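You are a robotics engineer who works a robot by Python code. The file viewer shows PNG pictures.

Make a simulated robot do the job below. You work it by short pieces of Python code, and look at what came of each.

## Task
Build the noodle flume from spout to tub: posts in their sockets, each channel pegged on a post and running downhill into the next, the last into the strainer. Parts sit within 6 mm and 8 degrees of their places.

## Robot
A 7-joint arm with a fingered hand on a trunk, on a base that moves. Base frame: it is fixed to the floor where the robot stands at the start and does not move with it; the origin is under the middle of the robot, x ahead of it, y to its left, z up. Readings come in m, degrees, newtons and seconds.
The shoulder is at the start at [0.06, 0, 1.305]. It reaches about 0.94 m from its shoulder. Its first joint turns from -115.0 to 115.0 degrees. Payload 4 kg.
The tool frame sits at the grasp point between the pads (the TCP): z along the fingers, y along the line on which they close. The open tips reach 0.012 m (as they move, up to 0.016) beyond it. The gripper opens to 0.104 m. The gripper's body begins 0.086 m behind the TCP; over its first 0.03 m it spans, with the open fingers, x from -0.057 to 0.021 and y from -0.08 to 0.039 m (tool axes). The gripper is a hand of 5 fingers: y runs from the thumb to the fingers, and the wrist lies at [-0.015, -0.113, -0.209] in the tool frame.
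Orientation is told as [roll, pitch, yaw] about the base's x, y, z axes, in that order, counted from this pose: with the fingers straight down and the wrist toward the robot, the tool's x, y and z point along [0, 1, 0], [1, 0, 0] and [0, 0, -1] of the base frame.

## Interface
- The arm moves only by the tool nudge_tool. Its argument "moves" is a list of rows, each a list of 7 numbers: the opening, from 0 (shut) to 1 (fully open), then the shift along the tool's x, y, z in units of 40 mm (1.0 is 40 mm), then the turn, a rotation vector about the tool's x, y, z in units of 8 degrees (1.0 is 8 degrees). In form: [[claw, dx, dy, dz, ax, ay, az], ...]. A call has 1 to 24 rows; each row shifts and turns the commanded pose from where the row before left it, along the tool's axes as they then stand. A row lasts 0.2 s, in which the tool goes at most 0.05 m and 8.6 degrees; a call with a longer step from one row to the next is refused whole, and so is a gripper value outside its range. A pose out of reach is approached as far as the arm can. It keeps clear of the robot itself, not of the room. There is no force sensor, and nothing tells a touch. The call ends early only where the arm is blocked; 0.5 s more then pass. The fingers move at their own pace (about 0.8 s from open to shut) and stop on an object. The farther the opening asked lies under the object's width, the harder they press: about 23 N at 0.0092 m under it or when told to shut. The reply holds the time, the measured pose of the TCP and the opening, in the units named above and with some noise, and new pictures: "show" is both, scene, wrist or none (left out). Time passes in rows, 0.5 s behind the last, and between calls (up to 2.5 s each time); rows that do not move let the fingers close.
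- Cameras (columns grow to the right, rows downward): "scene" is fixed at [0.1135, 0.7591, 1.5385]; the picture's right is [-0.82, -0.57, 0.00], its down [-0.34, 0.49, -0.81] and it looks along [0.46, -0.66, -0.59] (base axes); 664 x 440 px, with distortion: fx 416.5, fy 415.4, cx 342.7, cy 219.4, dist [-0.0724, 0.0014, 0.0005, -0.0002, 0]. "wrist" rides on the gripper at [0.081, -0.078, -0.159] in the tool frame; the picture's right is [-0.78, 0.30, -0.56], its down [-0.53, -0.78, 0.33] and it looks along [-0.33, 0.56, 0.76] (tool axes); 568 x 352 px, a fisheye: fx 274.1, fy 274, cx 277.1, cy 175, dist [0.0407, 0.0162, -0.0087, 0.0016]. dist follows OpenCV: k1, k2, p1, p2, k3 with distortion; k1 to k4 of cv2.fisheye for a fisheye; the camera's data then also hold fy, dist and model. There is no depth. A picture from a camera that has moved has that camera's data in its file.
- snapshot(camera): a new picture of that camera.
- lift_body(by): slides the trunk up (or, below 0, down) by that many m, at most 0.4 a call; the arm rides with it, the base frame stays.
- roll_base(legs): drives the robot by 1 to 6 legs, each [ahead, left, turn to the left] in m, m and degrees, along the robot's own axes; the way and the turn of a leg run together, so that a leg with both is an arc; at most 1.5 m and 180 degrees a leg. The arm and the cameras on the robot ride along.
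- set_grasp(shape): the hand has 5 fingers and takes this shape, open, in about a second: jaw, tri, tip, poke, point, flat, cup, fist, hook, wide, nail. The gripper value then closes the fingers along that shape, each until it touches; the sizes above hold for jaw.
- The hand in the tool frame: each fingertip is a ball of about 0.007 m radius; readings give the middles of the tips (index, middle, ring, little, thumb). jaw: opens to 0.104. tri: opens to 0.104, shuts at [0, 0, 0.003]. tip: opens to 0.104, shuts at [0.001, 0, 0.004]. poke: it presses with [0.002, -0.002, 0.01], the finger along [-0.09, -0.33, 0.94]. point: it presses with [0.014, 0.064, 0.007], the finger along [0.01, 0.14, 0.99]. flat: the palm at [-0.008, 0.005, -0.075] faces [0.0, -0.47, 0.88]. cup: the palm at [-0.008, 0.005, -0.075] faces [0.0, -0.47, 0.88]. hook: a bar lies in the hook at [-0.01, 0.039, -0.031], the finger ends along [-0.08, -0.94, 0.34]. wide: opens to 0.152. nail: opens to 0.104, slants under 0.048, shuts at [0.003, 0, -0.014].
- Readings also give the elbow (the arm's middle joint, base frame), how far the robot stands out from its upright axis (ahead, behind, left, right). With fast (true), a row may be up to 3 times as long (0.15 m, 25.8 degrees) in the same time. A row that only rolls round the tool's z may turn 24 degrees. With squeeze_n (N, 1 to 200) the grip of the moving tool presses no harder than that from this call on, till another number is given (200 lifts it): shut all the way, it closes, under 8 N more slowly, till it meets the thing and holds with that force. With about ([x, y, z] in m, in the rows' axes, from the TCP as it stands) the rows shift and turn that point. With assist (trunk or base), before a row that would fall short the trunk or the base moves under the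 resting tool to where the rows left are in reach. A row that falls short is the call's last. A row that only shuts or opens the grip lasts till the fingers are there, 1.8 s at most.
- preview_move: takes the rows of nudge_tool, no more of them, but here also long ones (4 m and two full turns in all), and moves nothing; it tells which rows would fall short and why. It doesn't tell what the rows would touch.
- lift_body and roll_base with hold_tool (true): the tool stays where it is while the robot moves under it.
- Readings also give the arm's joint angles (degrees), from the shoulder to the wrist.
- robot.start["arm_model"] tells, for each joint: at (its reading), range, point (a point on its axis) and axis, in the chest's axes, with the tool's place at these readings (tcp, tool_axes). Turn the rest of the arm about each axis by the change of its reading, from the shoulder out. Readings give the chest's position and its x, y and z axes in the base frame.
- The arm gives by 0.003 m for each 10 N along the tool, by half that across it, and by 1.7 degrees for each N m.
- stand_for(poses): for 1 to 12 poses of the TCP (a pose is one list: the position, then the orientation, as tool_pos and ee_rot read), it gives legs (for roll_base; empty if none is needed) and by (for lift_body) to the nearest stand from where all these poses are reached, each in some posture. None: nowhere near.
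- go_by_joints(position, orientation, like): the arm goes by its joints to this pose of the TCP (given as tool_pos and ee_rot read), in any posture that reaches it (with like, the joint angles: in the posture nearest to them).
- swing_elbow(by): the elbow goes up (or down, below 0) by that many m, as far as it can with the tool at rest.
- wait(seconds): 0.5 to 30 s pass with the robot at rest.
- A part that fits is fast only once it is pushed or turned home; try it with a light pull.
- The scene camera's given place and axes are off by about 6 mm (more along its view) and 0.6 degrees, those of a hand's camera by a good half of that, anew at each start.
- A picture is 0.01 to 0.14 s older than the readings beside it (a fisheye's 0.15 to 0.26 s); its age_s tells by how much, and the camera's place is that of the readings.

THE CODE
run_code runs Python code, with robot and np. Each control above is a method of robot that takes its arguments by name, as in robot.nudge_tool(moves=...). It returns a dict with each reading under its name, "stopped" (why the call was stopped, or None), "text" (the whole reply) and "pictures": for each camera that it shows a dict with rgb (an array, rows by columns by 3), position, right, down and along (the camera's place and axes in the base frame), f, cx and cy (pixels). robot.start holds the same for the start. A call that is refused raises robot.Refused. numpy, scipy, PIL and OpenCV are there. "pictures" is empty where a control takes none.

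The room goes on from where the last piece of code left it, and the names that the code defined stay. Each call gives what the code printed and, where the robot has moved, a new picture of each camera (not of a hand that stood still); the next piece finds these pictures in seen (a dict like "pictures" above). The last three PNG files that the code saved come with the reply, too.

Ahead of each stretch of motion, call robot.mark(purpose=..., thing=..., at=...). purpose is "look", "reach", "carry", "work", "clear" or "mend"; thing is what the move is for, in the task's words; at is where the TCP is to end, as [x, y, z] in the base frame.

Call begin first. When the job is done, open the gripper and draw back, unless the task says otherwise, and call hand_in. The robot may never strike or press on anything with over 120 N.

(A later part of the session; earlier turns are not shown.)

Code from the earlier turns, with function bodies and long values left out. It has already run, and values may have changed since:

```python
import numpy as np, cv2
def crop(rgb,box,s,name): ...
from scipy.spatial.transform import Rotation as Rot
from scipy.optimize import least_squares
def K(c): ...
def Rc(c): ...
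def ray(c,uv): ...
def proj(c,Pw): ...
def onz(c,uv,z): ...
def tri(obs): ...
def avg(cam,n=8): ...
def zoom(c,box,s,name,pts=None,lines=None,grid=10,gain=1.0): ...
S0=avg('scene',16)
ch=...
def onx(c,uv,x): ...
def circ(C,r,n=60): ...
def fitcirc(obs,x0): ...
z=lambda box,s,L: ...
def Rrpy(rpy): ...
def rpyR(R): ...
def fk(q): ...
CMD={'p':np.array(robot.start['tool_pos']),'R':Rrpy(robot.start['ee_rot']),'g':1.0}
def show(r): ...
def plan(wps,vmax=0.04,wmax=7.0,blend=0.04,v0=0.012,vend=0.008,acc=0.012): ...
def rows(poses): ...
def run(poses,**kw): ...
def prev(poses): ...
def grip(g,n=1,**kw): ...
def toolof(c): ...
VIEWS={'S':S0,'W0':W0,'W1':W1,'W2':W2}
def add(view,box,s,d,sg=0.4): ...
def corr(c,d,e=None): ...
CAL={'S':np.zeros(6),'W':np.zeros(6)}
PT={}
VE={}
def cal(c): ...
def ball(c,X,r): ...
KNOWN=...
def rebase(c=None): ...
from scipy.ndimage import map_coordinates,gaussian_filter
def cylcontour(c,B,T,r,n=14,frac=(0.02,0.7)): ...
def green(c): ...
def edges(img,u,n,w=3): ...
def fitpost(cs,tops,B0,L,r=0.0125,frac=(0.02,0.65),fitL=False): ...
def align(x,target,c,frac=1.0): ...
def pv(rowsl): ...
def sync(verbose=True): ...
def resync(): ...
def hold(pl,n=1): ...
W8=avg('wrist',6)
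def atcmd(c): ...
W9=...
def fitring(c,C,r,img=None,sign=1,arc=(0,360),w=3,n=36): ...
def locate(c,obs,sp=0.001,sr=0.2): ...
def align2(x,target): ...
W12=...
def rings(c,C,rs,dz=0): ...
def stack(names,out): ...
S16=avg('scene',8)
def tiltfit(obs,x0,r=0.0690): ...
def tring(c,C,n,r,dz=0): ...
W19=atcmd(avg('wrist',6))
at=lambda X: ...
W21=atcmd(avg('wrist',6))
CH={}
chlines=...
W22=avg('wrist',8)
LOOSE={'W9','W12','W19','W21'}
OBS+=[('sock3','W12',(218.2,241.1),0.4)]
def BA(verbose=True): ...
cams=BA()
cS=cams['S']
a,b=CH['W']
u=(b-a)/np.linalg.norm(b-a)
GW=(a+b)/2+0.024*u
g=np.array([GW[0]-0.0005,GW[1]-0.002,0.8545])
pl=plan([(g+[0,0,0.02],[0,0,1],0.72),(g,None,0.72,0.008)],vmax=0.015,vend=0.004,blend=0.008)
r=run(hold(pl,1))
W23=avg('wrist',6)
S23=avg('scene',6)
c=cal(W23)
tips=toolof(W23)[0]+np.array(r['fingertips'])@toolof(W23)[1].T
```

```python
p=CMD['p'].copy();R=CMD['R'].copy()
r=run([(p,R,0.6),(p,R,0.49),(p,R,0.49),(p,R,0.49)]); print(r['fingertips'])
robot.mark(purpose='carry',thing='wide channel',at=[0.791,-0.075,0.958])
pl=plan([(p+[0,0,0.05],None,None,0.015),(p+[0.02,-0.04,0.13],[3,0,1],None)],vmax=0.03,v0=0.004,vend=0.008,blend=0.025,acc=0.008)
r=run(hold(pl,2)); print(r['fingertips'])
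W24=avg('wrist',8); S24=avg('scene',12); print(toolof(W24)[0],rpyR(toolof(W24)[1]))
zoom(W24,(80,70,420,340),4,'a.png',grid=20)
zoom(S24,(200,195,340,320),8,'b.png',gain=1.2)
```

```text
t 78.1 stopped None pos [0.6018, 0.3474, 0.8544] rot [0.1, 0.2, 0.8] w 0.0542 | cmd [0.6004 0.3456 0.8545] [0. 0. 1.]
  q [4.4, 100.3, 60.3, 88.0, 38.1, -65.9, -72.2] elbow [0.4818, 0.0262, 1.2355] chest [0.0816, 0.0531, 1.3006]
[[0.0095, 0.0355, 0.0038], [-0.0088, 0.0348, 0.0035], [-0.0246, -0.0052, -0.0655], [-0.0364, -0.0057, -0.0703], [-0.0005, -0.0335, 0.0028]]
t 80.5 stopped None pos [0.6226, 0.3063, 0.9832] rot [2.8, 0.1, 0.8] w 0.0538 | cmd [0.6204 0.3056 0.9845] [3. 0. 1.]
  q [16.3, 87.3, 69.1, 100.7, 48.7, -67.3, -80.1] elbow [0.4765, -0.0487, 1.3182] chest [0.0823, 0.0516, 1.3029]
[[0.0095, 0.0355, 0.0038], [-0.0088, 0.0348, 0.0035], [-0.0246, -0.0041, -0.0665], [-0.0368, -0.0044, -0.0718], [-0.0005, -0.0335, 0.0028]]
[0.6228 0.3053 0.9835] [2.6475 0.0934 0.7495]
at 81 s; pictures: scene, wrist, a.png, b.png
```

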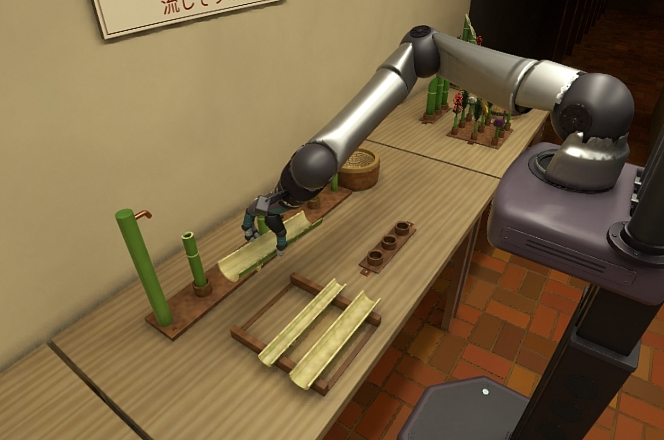

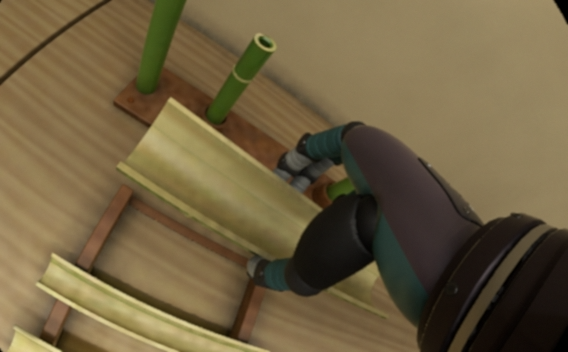

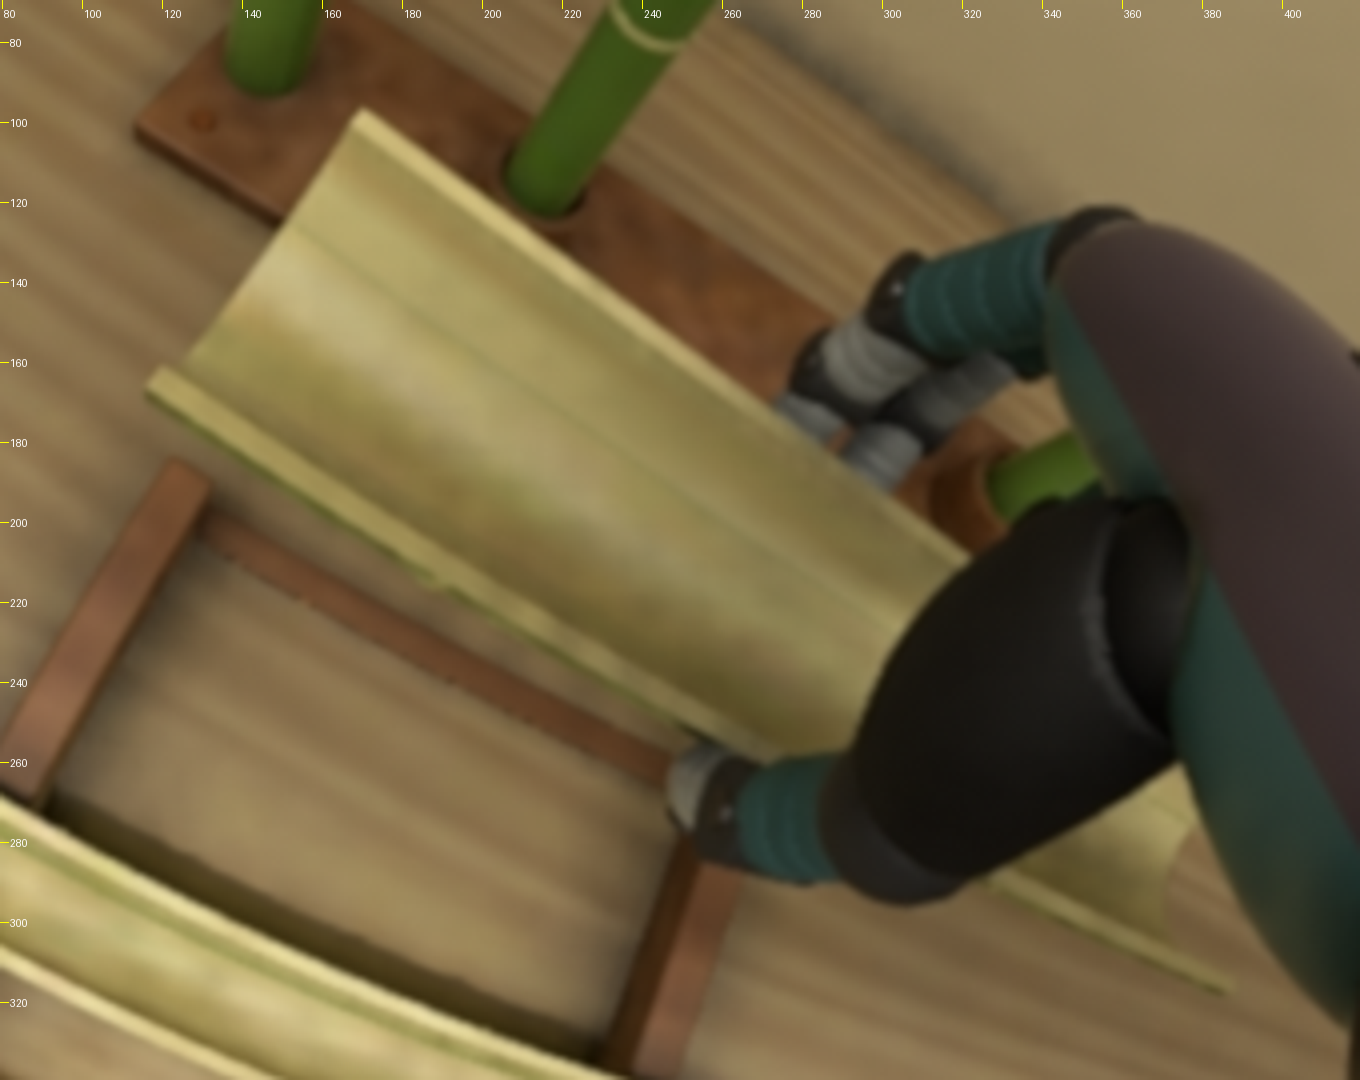

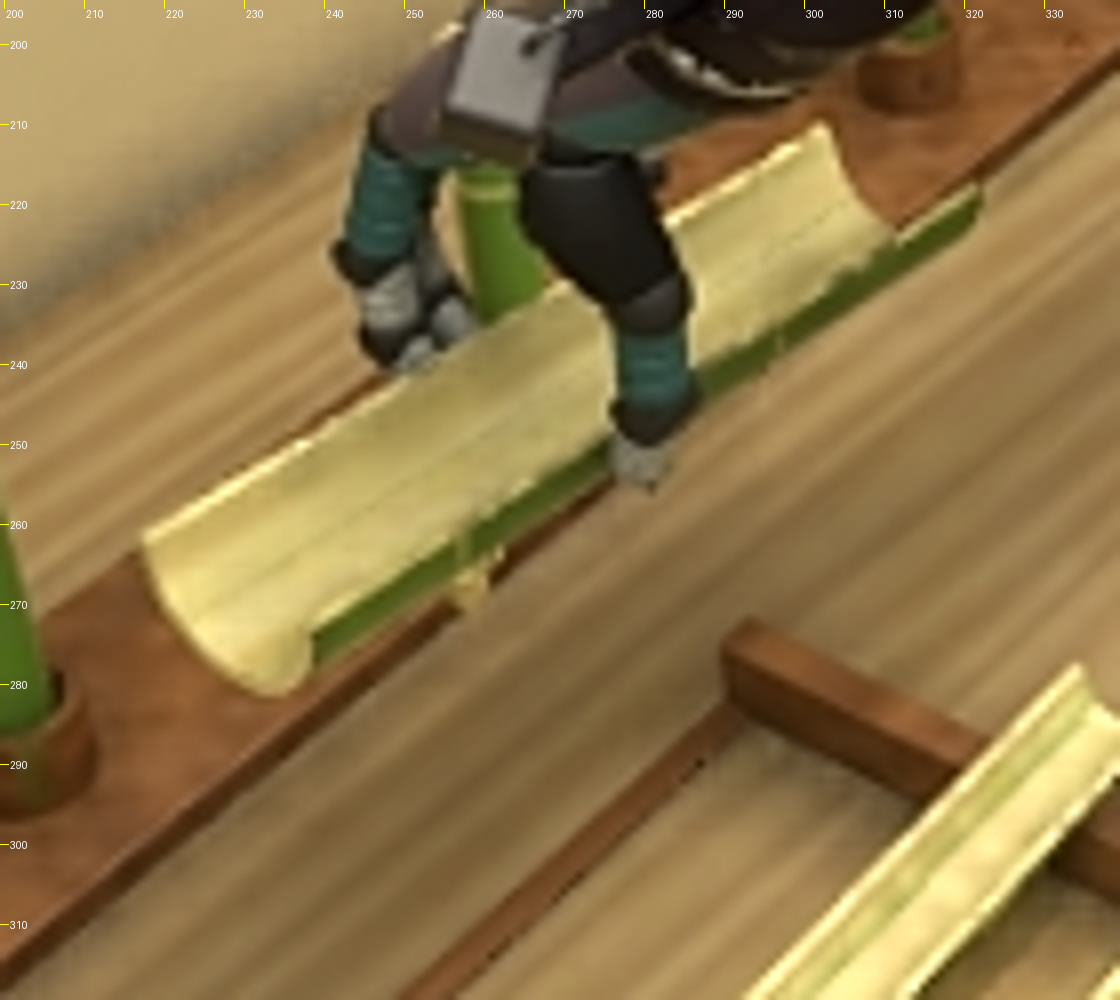

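```python
DIM={'W':(0.030,0.0040),'M':(0.024,0.0037),'N':(0.018,0.0034)}; HL=0.1293
def chpts(k):
    R_,w=DIM[k]; h=R_-w/2
    return {'uf':[h,HL,0],'un':[-h,HL,0],'df':[h,-HL,0],'dn':[-h,-HL,0]}
def T6(x): return x[:3],Rot.from_euler('xyz',x[3:6],degrees=True).as_matrix()
def seg(c,X0,X1,q):
    t=np.linspace(0,1,200)[:,None]; u=proj(c,X0+t*(X1-X0)); k=np.argmin(((u[:-1]-q)**2).sum(1)); d=u[k+1]-u[k]; d/=np.linalg.norm(d); return d[0]*(q[1]-u[k,1])-d[1]*(q[0]-u[k,0])
def fitch(k,obs,x0,extra=None):
    M=chpts(k)
    def res(x):
        p,R=T6(x); out=[]
        for c,d,sg in obs:
            for nm,uv in d:
                if nm in M: out+=list((proj(c,p+R@M[nm])[0]-uv)/sg)
                else: out.append(seg(c,p+R@M['u'+nm],p+R@M['d'+nm],np.array(uv))/sg)
        if extra: out+=list(extra(p,R))
        return out
    r=least_squares(res,x0,x_scale=[1e-3]*3+[.3]*3,loss='soft_l1',f_scale=1.5); sd=np.sqrt(np.diag(np.linalg.inv(r.jac.T@r.jac)))
    print('ch',r.x,'sd',np.round(sd*[1e3,1e3,1e3,1,1,1],2),'res',np.round(r.fun,1)); return r.x
def chdraw(c,k,x,peg=None):
    p,R=T6(x); R_,w=DIM[k]; L=[]; t=np.linspace(-HL,HL,30); a=np.linspace(0,np.pi,25)
    for s in(R_,R_-w,-R_,-R_+w): L.append(proj(c,p+np.c_[0*t+s,t,0*t]@R.T))
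    for e in(HL,-HL):
        for r_ in(R_,R_-w): L.append(proj(c,p+np.c_[r_*np.cos(a),0*a+e,-r_*np.sin(a)]@R.T))
    return L
def zp(box,s,d): return [(nm,np.array([box[0]+a/s-.5,box[1]+b/s-.5])) for nm,(a,b) in d]
c24=locate(cal(W24),[(PT['nail1'],np.array([80+203/4-.5,70+120/4-.5]),0.5),(PT['boardc2'],np.array([80+136/4-.5,70+121/4-.5]),0.8)])
ow=zp((80,70),4,[('uf',(357,113)),('un',(153,380)),('dn',(1231,988)),('f',(560,262)),('f',(700,370)),('f',(940,543)),('n',(400,552)),('n',(600,674)),('n',(1030,893))])
os_=zp((200,195),8,[('uf',(143,539)),('un',(311,628)),('df',(826,124)),('dn',(979,183))])
xw=fitch('W',[(c24,ow,0.5),(cS,os_,0.4)],np.array([0.623,0.282,0.985,3,0,1]))
p,R=T6(xw); pt,Rt=toolof(W24); print('in tool',Rt.T@(p-pt))
# peg tip on the channel's middle plane
def onplane(c,uv,p,n):
    d=ray(c,uv); o=np.array(c['position']); return o+d*((p-o)@n)/(d@n)
for uv in [(258.7,268.0),(259,270)]: print('peg',R.T@(onplane(cS,uv,p,R[:,0])-p))
zoom(W24,(80,70,420,340),4,'a.png',grid=20,lines=chdraw(c24,'W',xw))
zoom(S24,(200,195,340,300),8,'b.png',gain=1.2,lines=chdraw(cS,'W',xw))
zoom(S24,(245,252,275,280),30,'c.png',gain=1.2,grid=2)
```

```text
locate [-0.0431 -0.1658 -0.0678] [-0.0432  0.0202 -0.0212] res [ 0.2  0.2 -0.3 -0.1]
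ch [ 0.6225  0.2821  0.9859  6.3271 -0.1104  0.7106] sd [0.3  0.23 0.42 0.22 0.58 0.16] res [-0.1  0.4 -1.4  0.7  0.   0.7 -0.7  1.2 -0.2  2.8  3.5 -1.   1.7 -0.4  0.8  0.4 -0.5 -0.3 -0.6  0.8]
in tool [-0.0232 -0.0006 -0.0035]
peg [ 0.      0.0504 -0.0497]
peg [-0.      0.0499 -0.0553]
at 81 s; pictures: a.png, b.png, c.png
```

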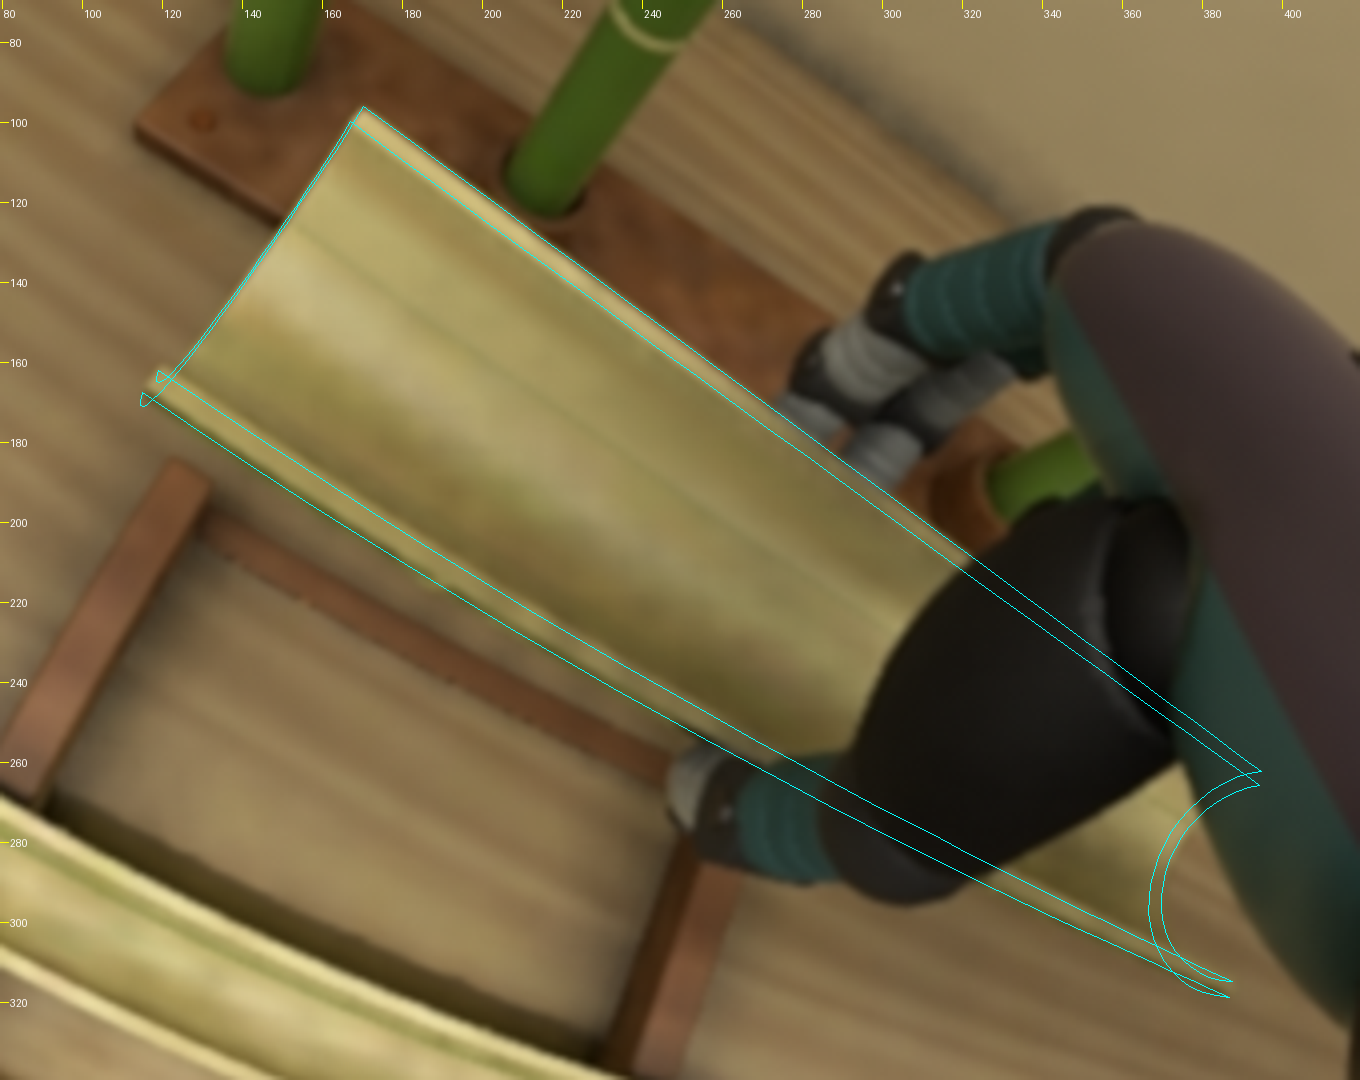

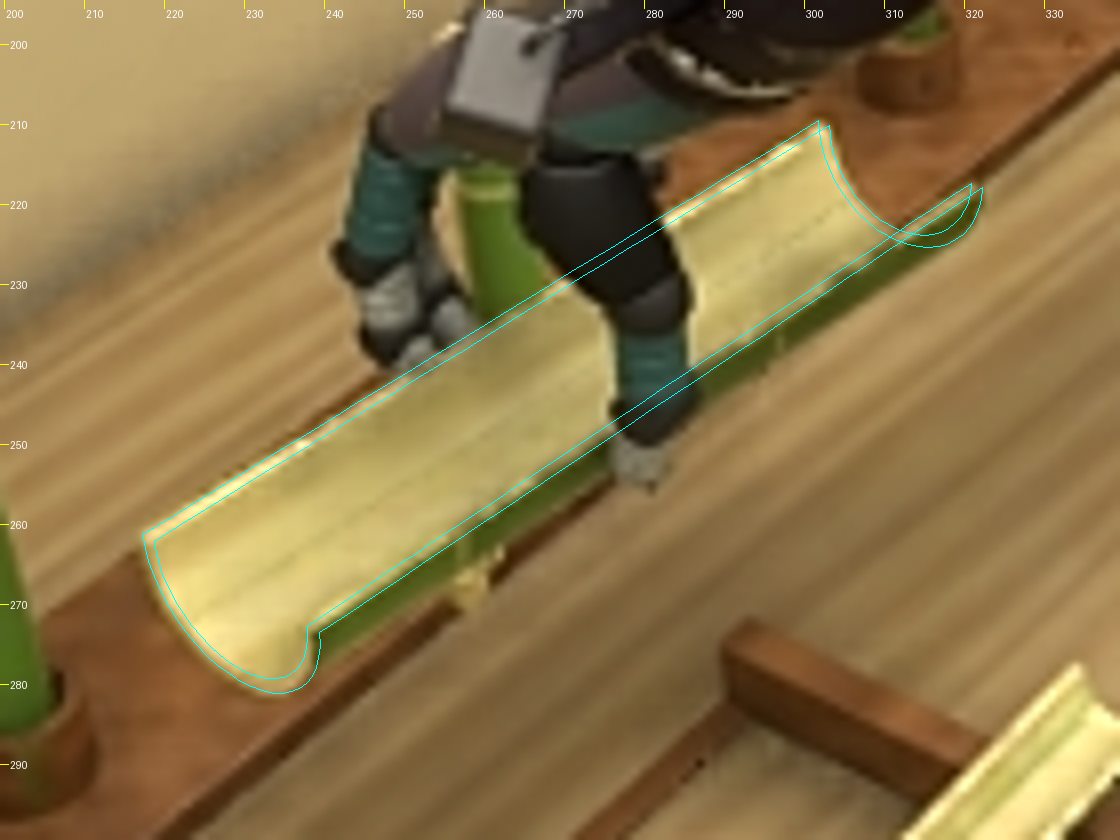

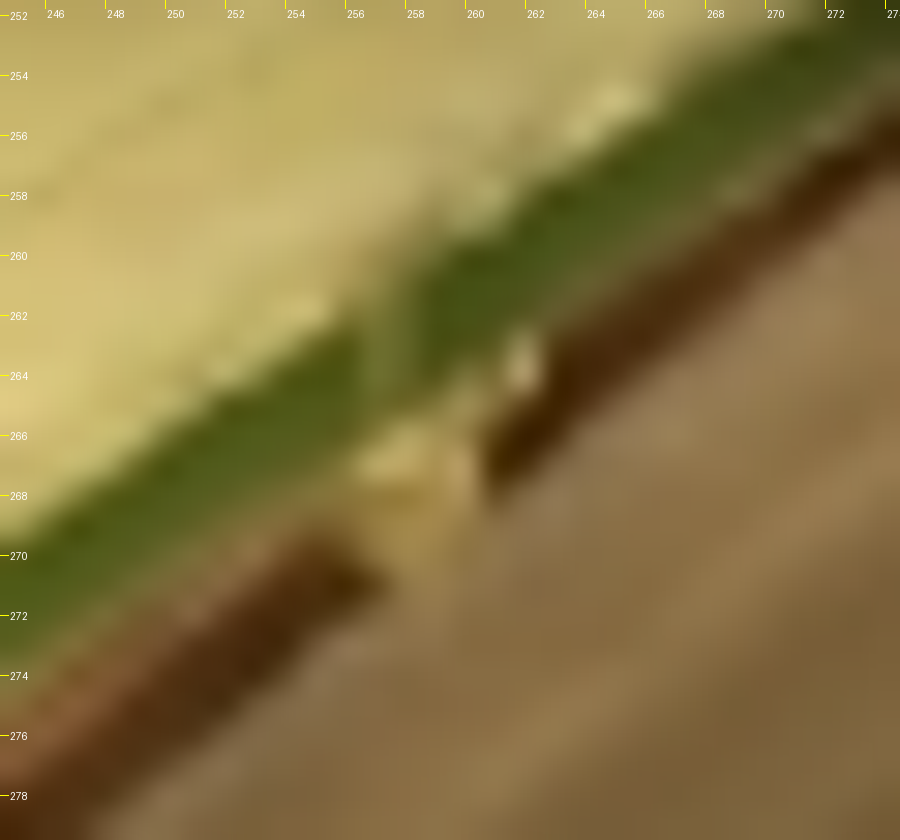

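```python
PEG={'W':np.array([0,0.050,-0.056])}
def place(x,k,tip,rpy,ref=None):
    """commanded pose that brings the held channel (pose x now) to rpy with its peg tip at tip"""
    p,R=T6(x); Q=Rot.from_euler('xyz',rpy,degrees=True).as_matrix()@R.T
    p0,R0_=(CMD['p'],CMD['R']) if ref is None else ref
    return np.array(tip)+Q@(p0-(p+R@PEG[k])),Q@R0_
pn,Rn=place(xw,'W',PT['top3']+[0,0,0.014],[7.0,0,0.8],ref=toolof(W24)); print(pn,rpyR(Rn))
pl=plan([([0.665,pn[1]+0.03,pn[2]+0.018],Rn,None),(pn+[0,0,0.016],None,None,0.03),(pn,None,None,0.01)],vmax=0.042,v0=0.01,vend=0.005,blend=0.06,acc=0.009)
prev(pl)
r=run(hold(pl,2)); print(r['fingertips'])
W25=avg('wrist',8); S25=avg('scene',12); print(toolof(W25)[0],rpyR(toolof(W25)[1]))
def carry_pred(x,ca,cb):
    pa,Ra=toolof(ca);pb,Rb=toolof(cb);p,R=T6(x);Q=Rb@Ra.T
    return np.r_[pb+Q@(p-pa),Rot.from_matrix(Q@R).as_euler('xyz',degrees=True)]
xp=carry_pred(xw,W24,W25); print(xp)
zoom(W25,(80,70,420,340),4,'a.png',grid=20,lines=chdraw(cal(W25),'W',xp))
zoom(S25,(275,125,385,200),12,'b.png',gain=1.2)
```

```text
[ 0.792  -0.0856  0.986 ] [3.3204 0.2033 0.8413]
18 rows: every row is in reach
fingertips at the last pose, as now bent (base frame): [[0.827, -0.076, 0.982], [0.827, -0.094, 0.981], [0.788, -0.114, 1.05], [0.788, -0.127, 1.055], [0.758, -0.086, 0.983]]
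t 85.3 stopped None pos [0.7922, -0.0842, 0.9859] rot [3.3, 0.4, 0.8] w 0.0538 | cmd [ 0.792  -0.0856  0.986 ] [3.32 0.2  0.84]
  q [47.4, 83.0, 59.8, 70.3, 93.7, -29.1, -152.4] elbow [0.3777, -0.2056, 1.3482] chest [0.0832, 0.05, 1.3039]
[[0.0095, 0.0355, 0.0038], [-0.0088, 0.0348, 0.0035], [-0.0246, -0.0041, -0.0665], [-0.0368, -0.0044, -0.0718], [-0.0005, -0.0335, 0.0028]]
[ 0.7924 -0.0849  0.9867] [3.2503 0.2731 0.7652]
[ 0.7921 -0.1082  0.9889  6.9298  0.0697  0.7241]
at 85 s; pictures: scene, wrist, a.png, b.png
```

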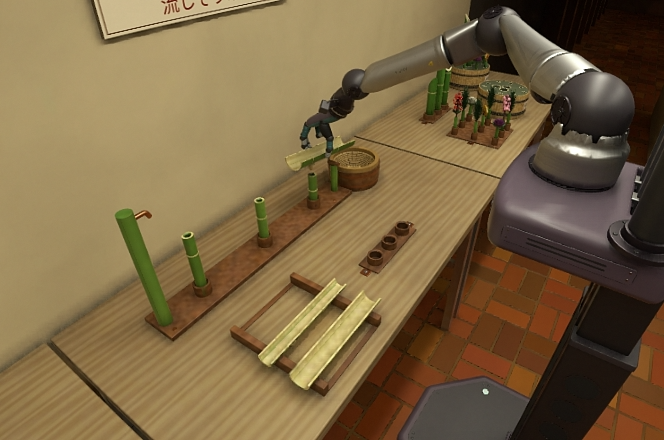

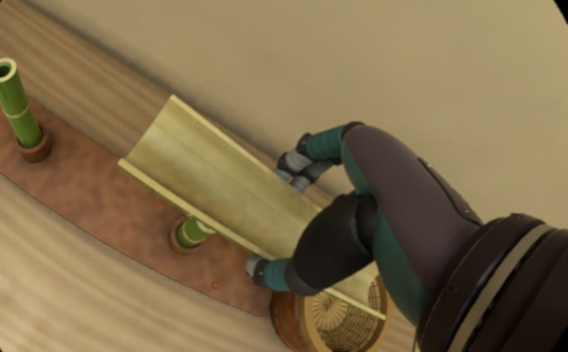

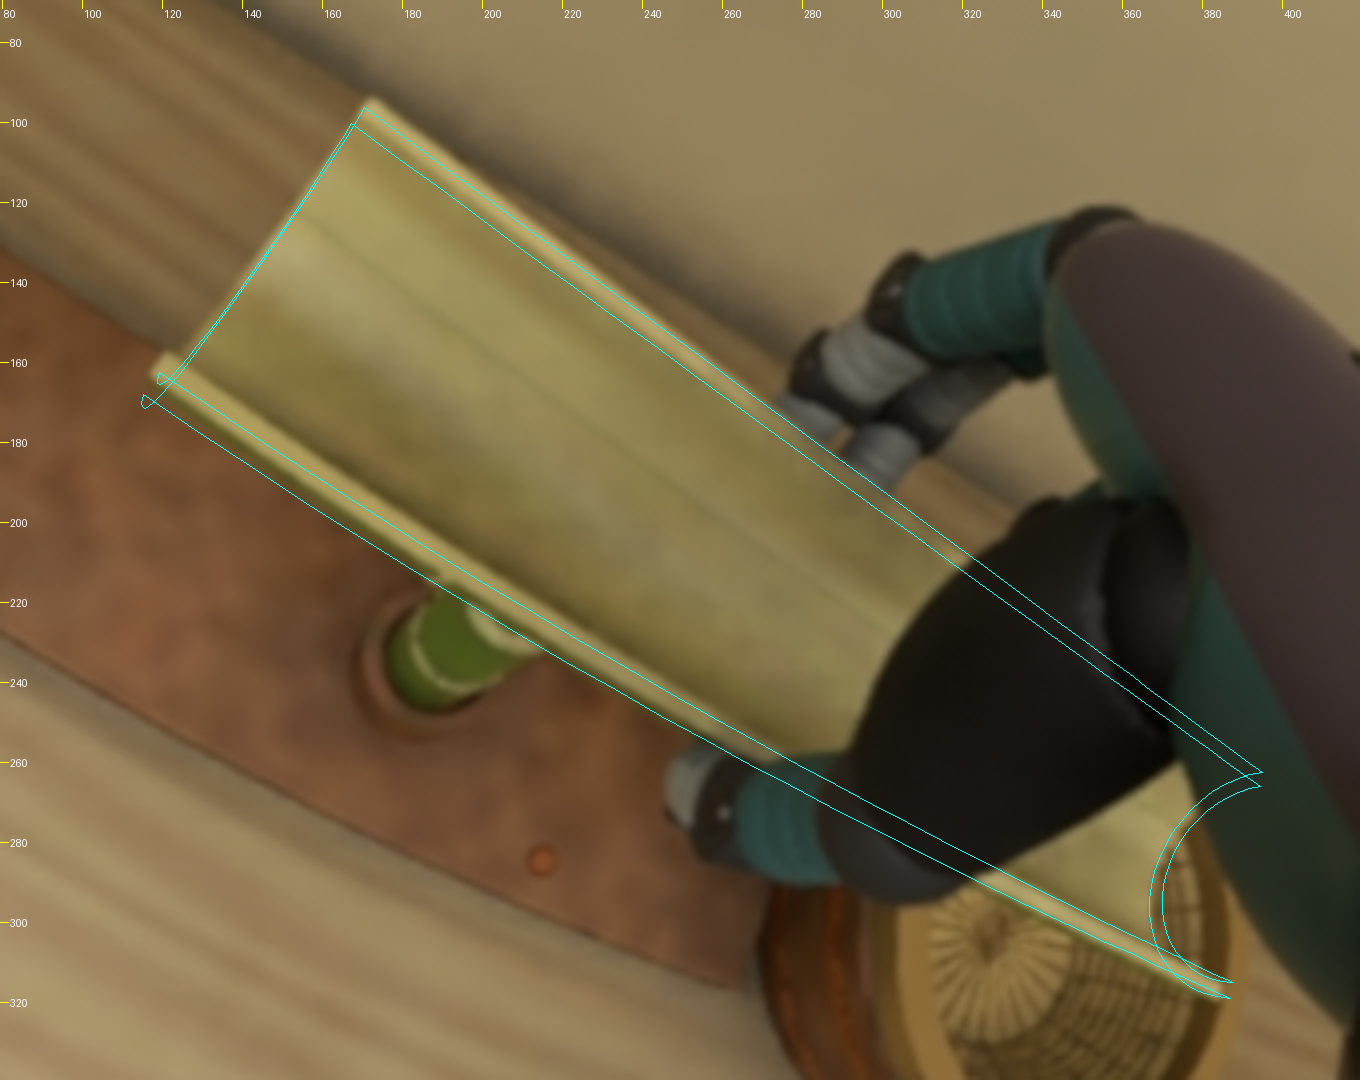

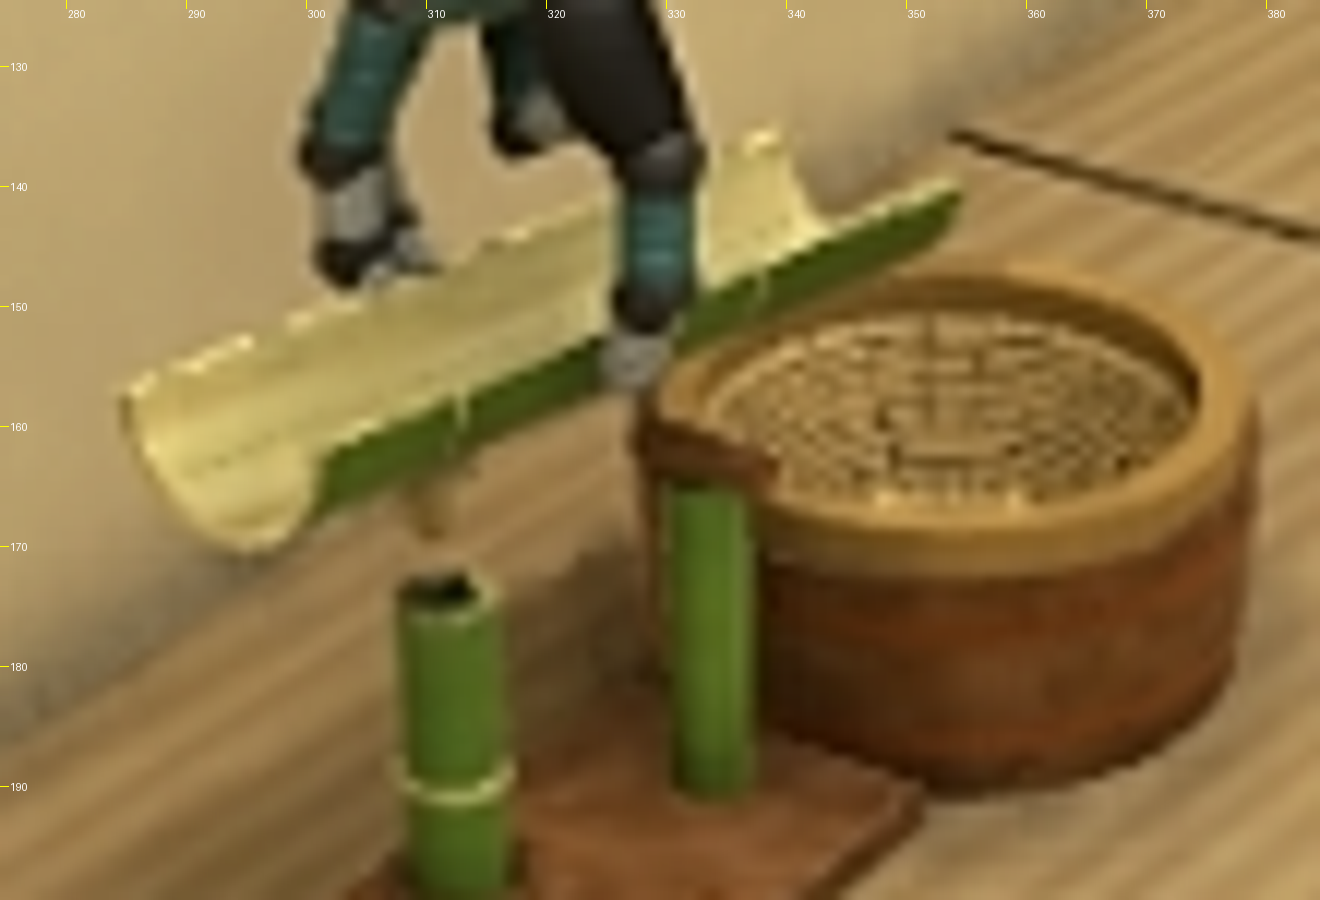

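```python
def chsamples(k,c,x):
    """outline points (channel frame) with outward directions"""
    R_,w=DIM[k]; p,R=T6(x); o=R.T@(np.array(c['position'])-p); P_=[];N_=[];Tn=[]
    for t in np.linspace(-HL+0.006,HL-0.006,36):
        P_+=[[R_,t,0],[-R_,t,0]]; N_+=[[1,0,0],[-1,0,0]]; Tn+=[[0,1,0]]*2
    for e in(1,-1):
        facing=(o[1]-e*HL)*e>0; r_=R_ if facing else R_-w
        for a in np.linspace(0.15,np.pi-0.15,16):
            X=np.array([r_*np.cos(a),e*HL,-r_*np.sin(a)]); d=o-X; tt=-X[2]/d[2]; xc=X[0]+d[0]*tt
            if (not facing or False) and abs(xc)>R_-w-0.001: continue
            if facing and xc<-R_*1.0: continue
            P_.append(X);N_.append([0,e,0]);Tn.append([-np.sin(a),0,-np.cos(a)])
    return np.array(P_,float),np.array(N_,float),np.array(Tn,float)
def chproj(c,x,S):
    p,R=T6(x); P_,N_,Tn=S; u=proj(c,p+P_@R.T); t=proj(c,p+(P_+1e-4*Tn)@R.T)-u; n=np.c_[t[:,1],-t[:,0]]; n/=np.linalg.norm(n,axis=1)[:,None]
    o=proj(c,p+(P_+1e-4*N_)@R.T)-u; return u,n*np.sign((n*o).sum(1))[:,None]
def autofit(k,cs,x0,sig=(0.5,0.35),ws=(6,4,2.5,2),extra=None,verbose=True):
    x=np.array(x0,float); F=[c['rgb'].astype(float) for c in cs]; G=[gaussian_filter(f[...,1]*1.3-f[...,2]*0.3-0.0*f[...,0],0.5) for f in F]
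    for w in ws:
        E=[]
        for c,f,g in zip(cs,F,G):
            S=chsamples(k,c,x); u,n=chproj(c,x,S); ww=w if c['model']=='fisheye' else max(1.2,w/3)
            e,st=edges(g,u,n,ww); ins=e-n*(2.0 if c['model']=='fisheye' else 1.0)
            col=np.array([map_coordinates(f[...,i],[ins[:,1],ins[:,0]],order=1) for i in range(3)]).T
            ok=(st>3)&(col[:,1]>0.86*col[:,0])&(col[:,1]<1.04*col[:,0])&(col[:,1]-col[:,2]>0.2*col[:,1])&(col[:,1]>70)
            E.append((S,e,ok))
        def res(x):
            out=[]
            for c,(S,e,ok),sg in zip(cs,E,sig):
                u,n=chproj(c,x,S); out.append(((u-e)*n).sum(1)[ok]/sg)
            if extra: out.append(np.array(extra(*T6(x))))
            return np.concatenate(out)
        r=least_squares(res,x,x_scale=[1e-3]*3+[.3]*3,loss='cauchy',f_scale=1.5); x=r.x
    sd=np.sqrt(np.diag(np.linalg.inv(r.jac.T@r.jac)))
    if verbose: print('ch',x,'sd',np.round(sd*[1e3,1e3,1e3,1,1,1],2),'n',[int(e[2].sum()) for e in E],'mad',np.median(np.abs(r.fun)).round(2))
    return x,[e[1][e[2]] for e in E]
def pz(box,s,a,b): return np.array([box[0]+a/s-.5,box[1]+b/s-.5])
c=cal(W25); ut,_=fitring(c,PT['top2'],0.0085,sign=-1); print(ut,proj(c,PT['top2']))
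c25=locate(c,[(PT['nail3'],pz((80,70),4,542,862),0.4),(PT['top2'],ut,0.6)])
x1,E=autofit('W',[c25,cS|{'rgb':S25['rgb']}],xp+[0,0,0.001,2,0,0])
x0_,E0=autofit('W',[c24,cS|{'rgb':S24['rgb']}],xw)
p,R=T6(x0_); print('peg earlier',[R.T@(onplane(cS,uv,p,R[:,0])-p) for uv in [(258.4,268.0),(258.8,270.3)]])
p,R=T6(x1); print('peg now',[R.T@(onplane(cS,uv,p,R[:,0])-p) for uv in [(310.0,166.5),(310.2,169.0)]])
print('tip-top',(p+R@PEG['W']-PT['top3'])*1000)
zoom(W25,(80,70,420,340),4,'a.png',grid=20,pts=E[0],lines=chdraw(c25,'W',x1)+rings(c25,PT['top3'],(0.0125,))+rings(c25,PT['sock3'],(0.02,)))
zoom(S25,(278,130,360,182),16,'b.png',gain=1.2,pts=np.vstack([E[1],proj(cS,[p+R@PEG['W'],PT['top3']])]),lines=chdraw(cS,'W',x1))
```

```text
[ 3.1836 70.5276] [[ 0.9565 71.3755]]
locate [-0.9025  0.2256  0.3941] [0.0111 0.1057 0.1304] res [ 0.2  0.1 -0.6  0. ]
ch [ 0.792  -0.1069  0.9879  7.6181  0.353   0.095 ] sd [0.13 0.14 0.21 0.12 0.25 0.08] n [70, 72] mad 0.46
ch [0.6231 0.282  0.986  6.2701 1.5305 0.8026] sd [0.12 0.11 0.19 0.1  0.21 0.07] n [67, 75] mad 0.32
peg earlier [array([ 0.    ,  0.0522, -0.0484]), array([-0.    ,  0.0516, -0.0547])]
peg now [array([-0.    ,  0.054 , -0.0439]), array([-0.    ,  0.0527, -0.0521])]
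tip-top [ 0.6062  2.5272 14.3915]
at 85 s; pictures: a.png, b.png
```

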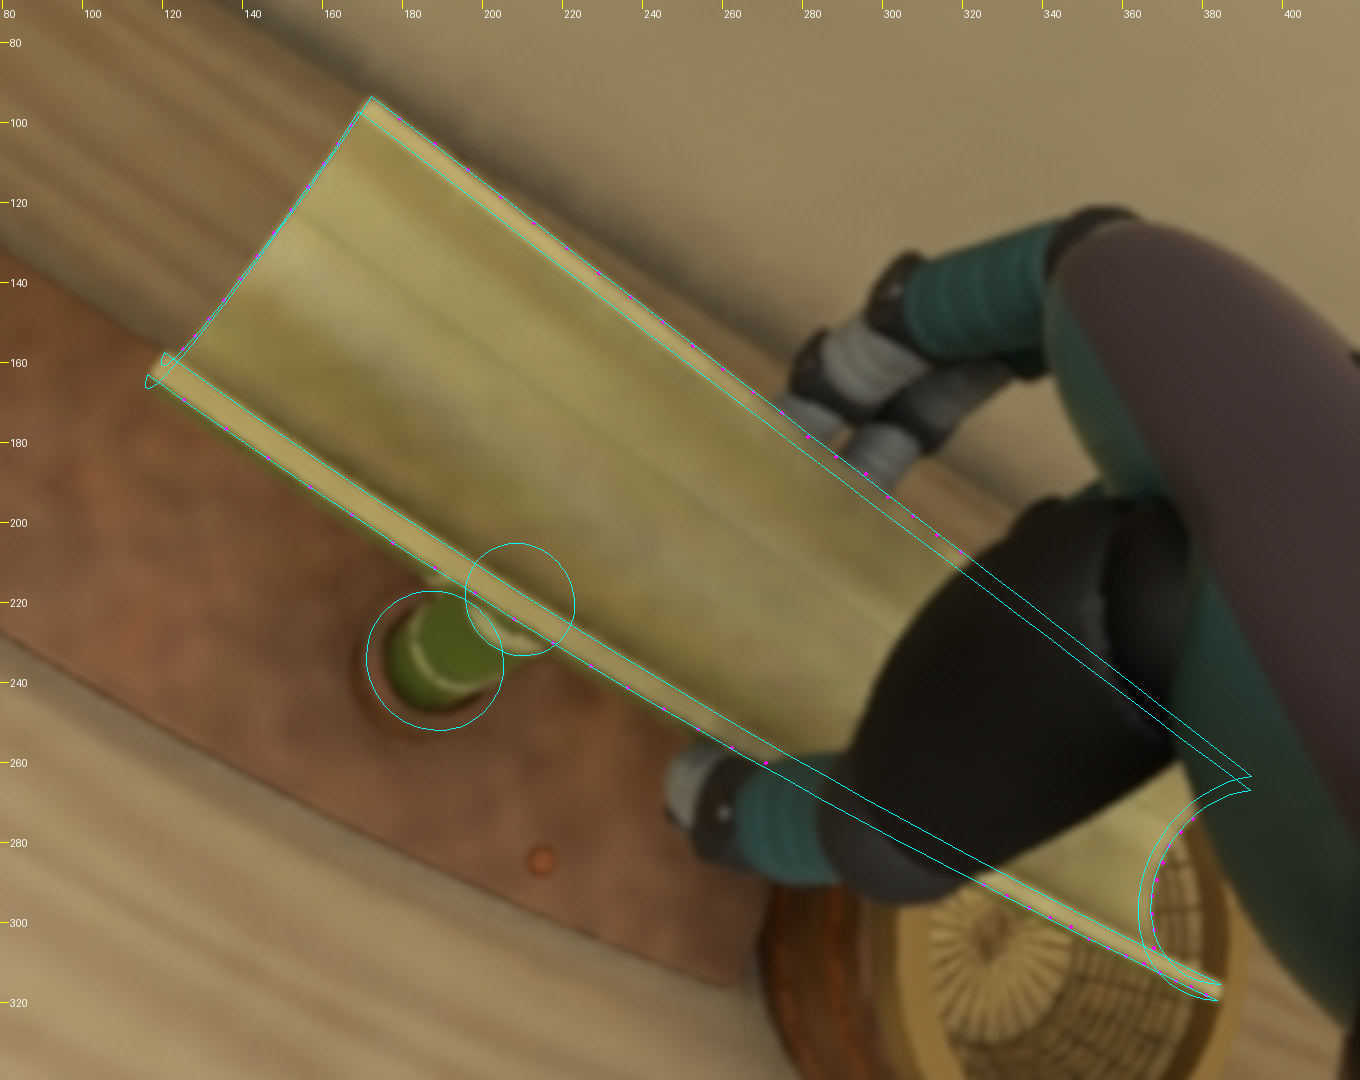

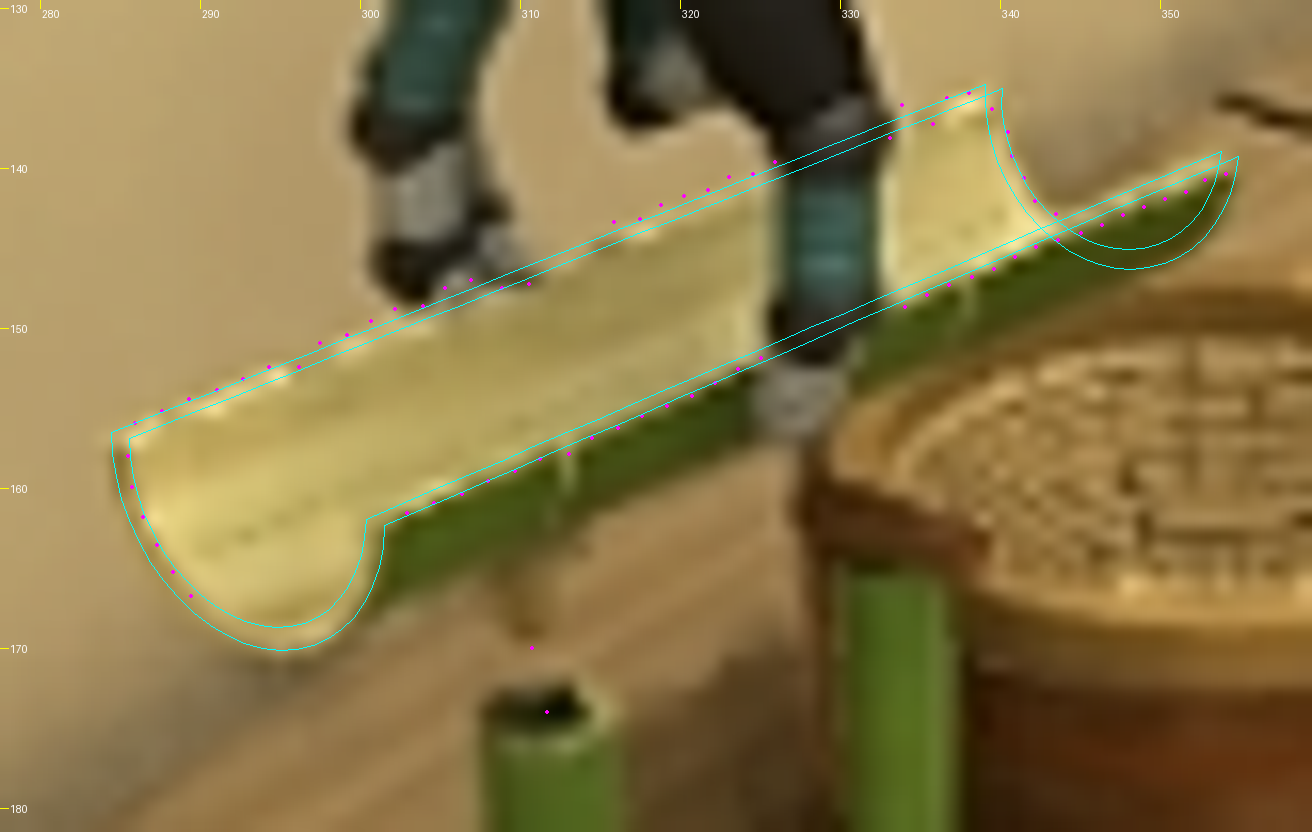

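```python
def diffimg(A,B,box):
    a=A['rgb'].astype(float);b=B['rgb'].astype(float); x0,y0,x1,y1=box
    sl=(slice(y0,y1),slice(x0,x1)); k=np.median((a[sl]/np.maximum(b[sl],1)).reshape(-1,3),0)
    return np.clip(128+3*(a/k-b),0,255).astype(np.uint8)
S25=avg('scene',30)
box=(298,155,324,181)
zoom(diffimg(S25,S16,(300,166,324,181)),box,24,'/tmp/1.png',grid=2,pts=proj(cS,[p+R@PEG['W'],PT['top3'],PT['top3']+[0,0,0.015]]))
zoom(S25,box,24,'/tmp/2.png',grid=2,gain=1.4)
stack(['/tmp/1.png','/tmp/2.png'],'a.png')
box=(247,256,273,280)
zoom(diffimg(S24,S16,(247,270,273,280)),box,24,'b.png',grid=2)
```

```text
at 85 s; pictures: a.png, b.png
```

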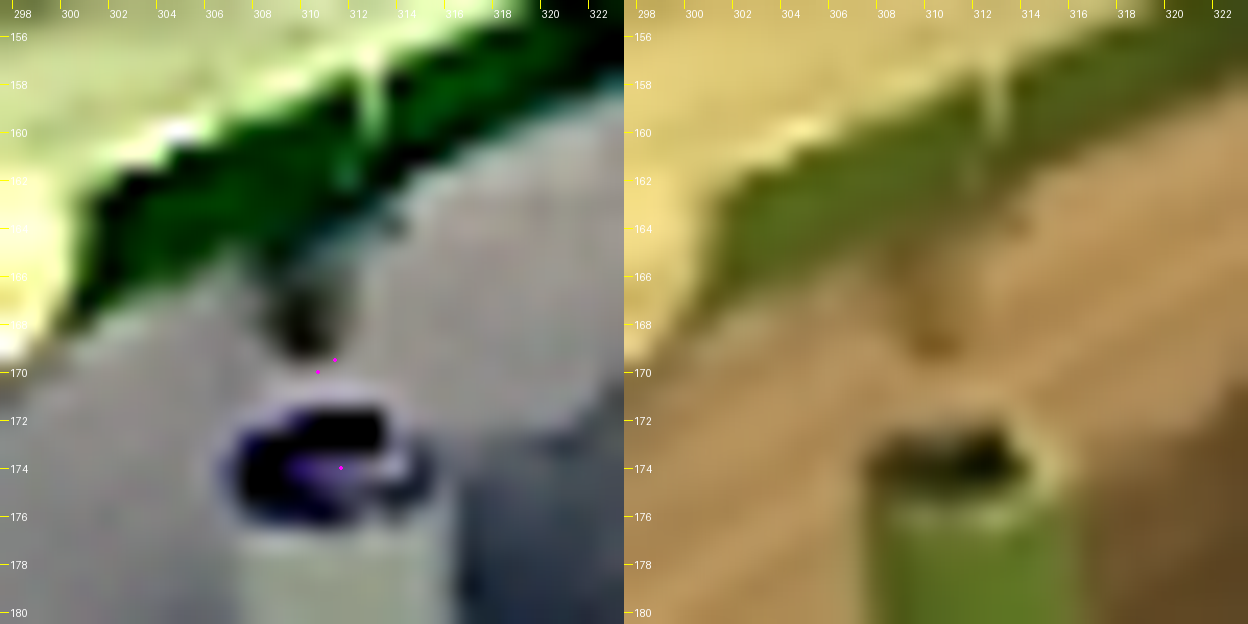

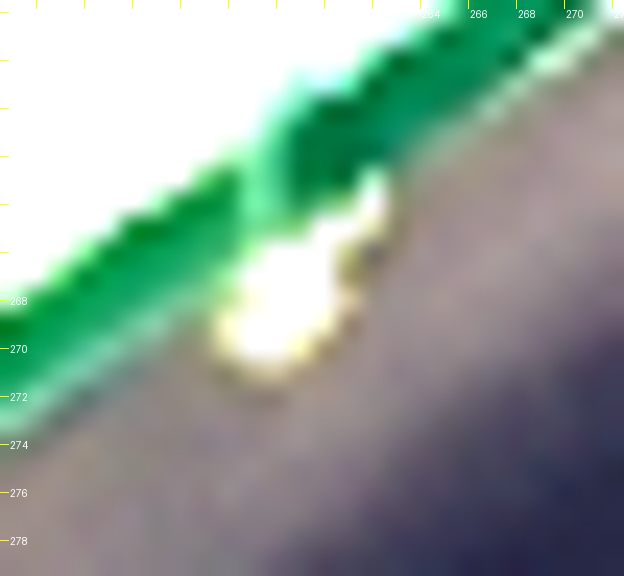

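```python
PEG['W']=np.array([0,0.0525,-0.054])
def relplace(x,k,tip,rpy):
    p,R=T6(x); Q=Rot.from_euler('xyz',rpy,degrees=True).as_matrix()@R.T; t0=p+R@PEG[k]
    return np.array(tip)+Q@(CMD['p']-t0),Q@CMD['R']
resync()
pn,Rn=relplace(x1,'W',PT['top3']+[0,0,0.003],[7.3,0.3,0.75]); print(pn-CMD['p'],rpyR(Rn))
r=run(hold(plan([(pn,Rn,None)],vmax=0.006,v0=0.004,vend=0.003),1))
W26=avg('wrist',8); S26=avg('scene',24)
c=cal(W26); ut,_=fitring(c,PT['top2'],0.0085,sign=-1)
def blob(c,uv,rad=7):
    f=c['rgb'].astype(float); g=gaussian_filter((f[...,0]-f[...,2])/(f[...,0]+f[...,2]+10),1.0); x0,y0=int(round(uv[0])),int(round(uv[1]))
    w=g[y0-rad:y0+rad+1,x0-rad:x0+rad+1]; wt=np.clip(w-(np.median(w)+w.max())/2,0,None); Y,X=np.mgrid[y0-rad:y0+rad+1,x0-rad:x0+rad+1]
    return np.array([(X*wt).sum(),(Y*wt).sum()])/wt.sum()
un=blob(W26,proj(c,PT['nail3'])[0]); print(un,blob(W25,(215,285)))
c26=locate(c,[(PT['nail3'],un,0.4),(PT['top2'],ut,0.6)])
x2,E=autofit('W',[c26,cS|{'rgb':S26['rgb']}],carry_pred(x1,W25,W26))
p,R=T6(x2); print('tip-top',(p+R@PEG['W']-PT['top3'])*1000)
zoom(W26,(140,170,280,310),7,'a.png',gain=1.3,pts=E[0],lines=chdraw(c26,'W',x2)+rings(c26,PT['top3'],(0.0125,))+rings(c26,PT['sock3'],(0.02,)))
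box=(298,158,324,184)
zoom(diffimg(S26,S16,(300,172,324,184)),box,24,'/tmp/1.png',grid=2,pts=proj(cS,[p+R@PEG['W'],PT['top3']]))
zoom(S26,box,24,'/tmp/2.png',grid=2,gain=1.4)
stack(['/tmp/1.png','/tmp/2.png'],'b.png')
```

```text
sync [ 0.7915 -0.0857  0.9854] [3.3861 0.1833 0.7592] n 20 res 0.0009 dcmd [-0.5 -0.2 -0.6]
[-0.0002 -0.0045 -0.0135] [3.0674 0.134  1.4151]
t 86.2 stopped None pos [0.7934, -0.0897, 0.9727] rot [3.0, 0.2, 1.4] w 0.0541 | cmd [ 0.7912 -0.0902  0.9719] [3.07 0.13 1.42]
  q [47.5, 84.6, 59.3, 69.1, 93.3, -28.0, -153.8] elbow [0.3753, -0.2071, 1.3357] chest [0.0833, 0.0499, 1.3039]
[214.2662 283.865 ] [214.9176 284.7691]
locate [0.2356 0.5553 1.1437] [ 0.1739 -0.0692 -0.0356] res [ 0.1  0.2 -0.2 -0.7]
ch [ 0.7921 -0.1116  0.9744  7.5016  0.0267  0.5096] sd [0.13 0.14 0.21 0.12 0.25 0.09] n [70, 72] mad 0.43
tip-top [ 0.6117 -0.0478  3.0354]
at 86 s; pictures: scene, wrist, a.png, b.png
```

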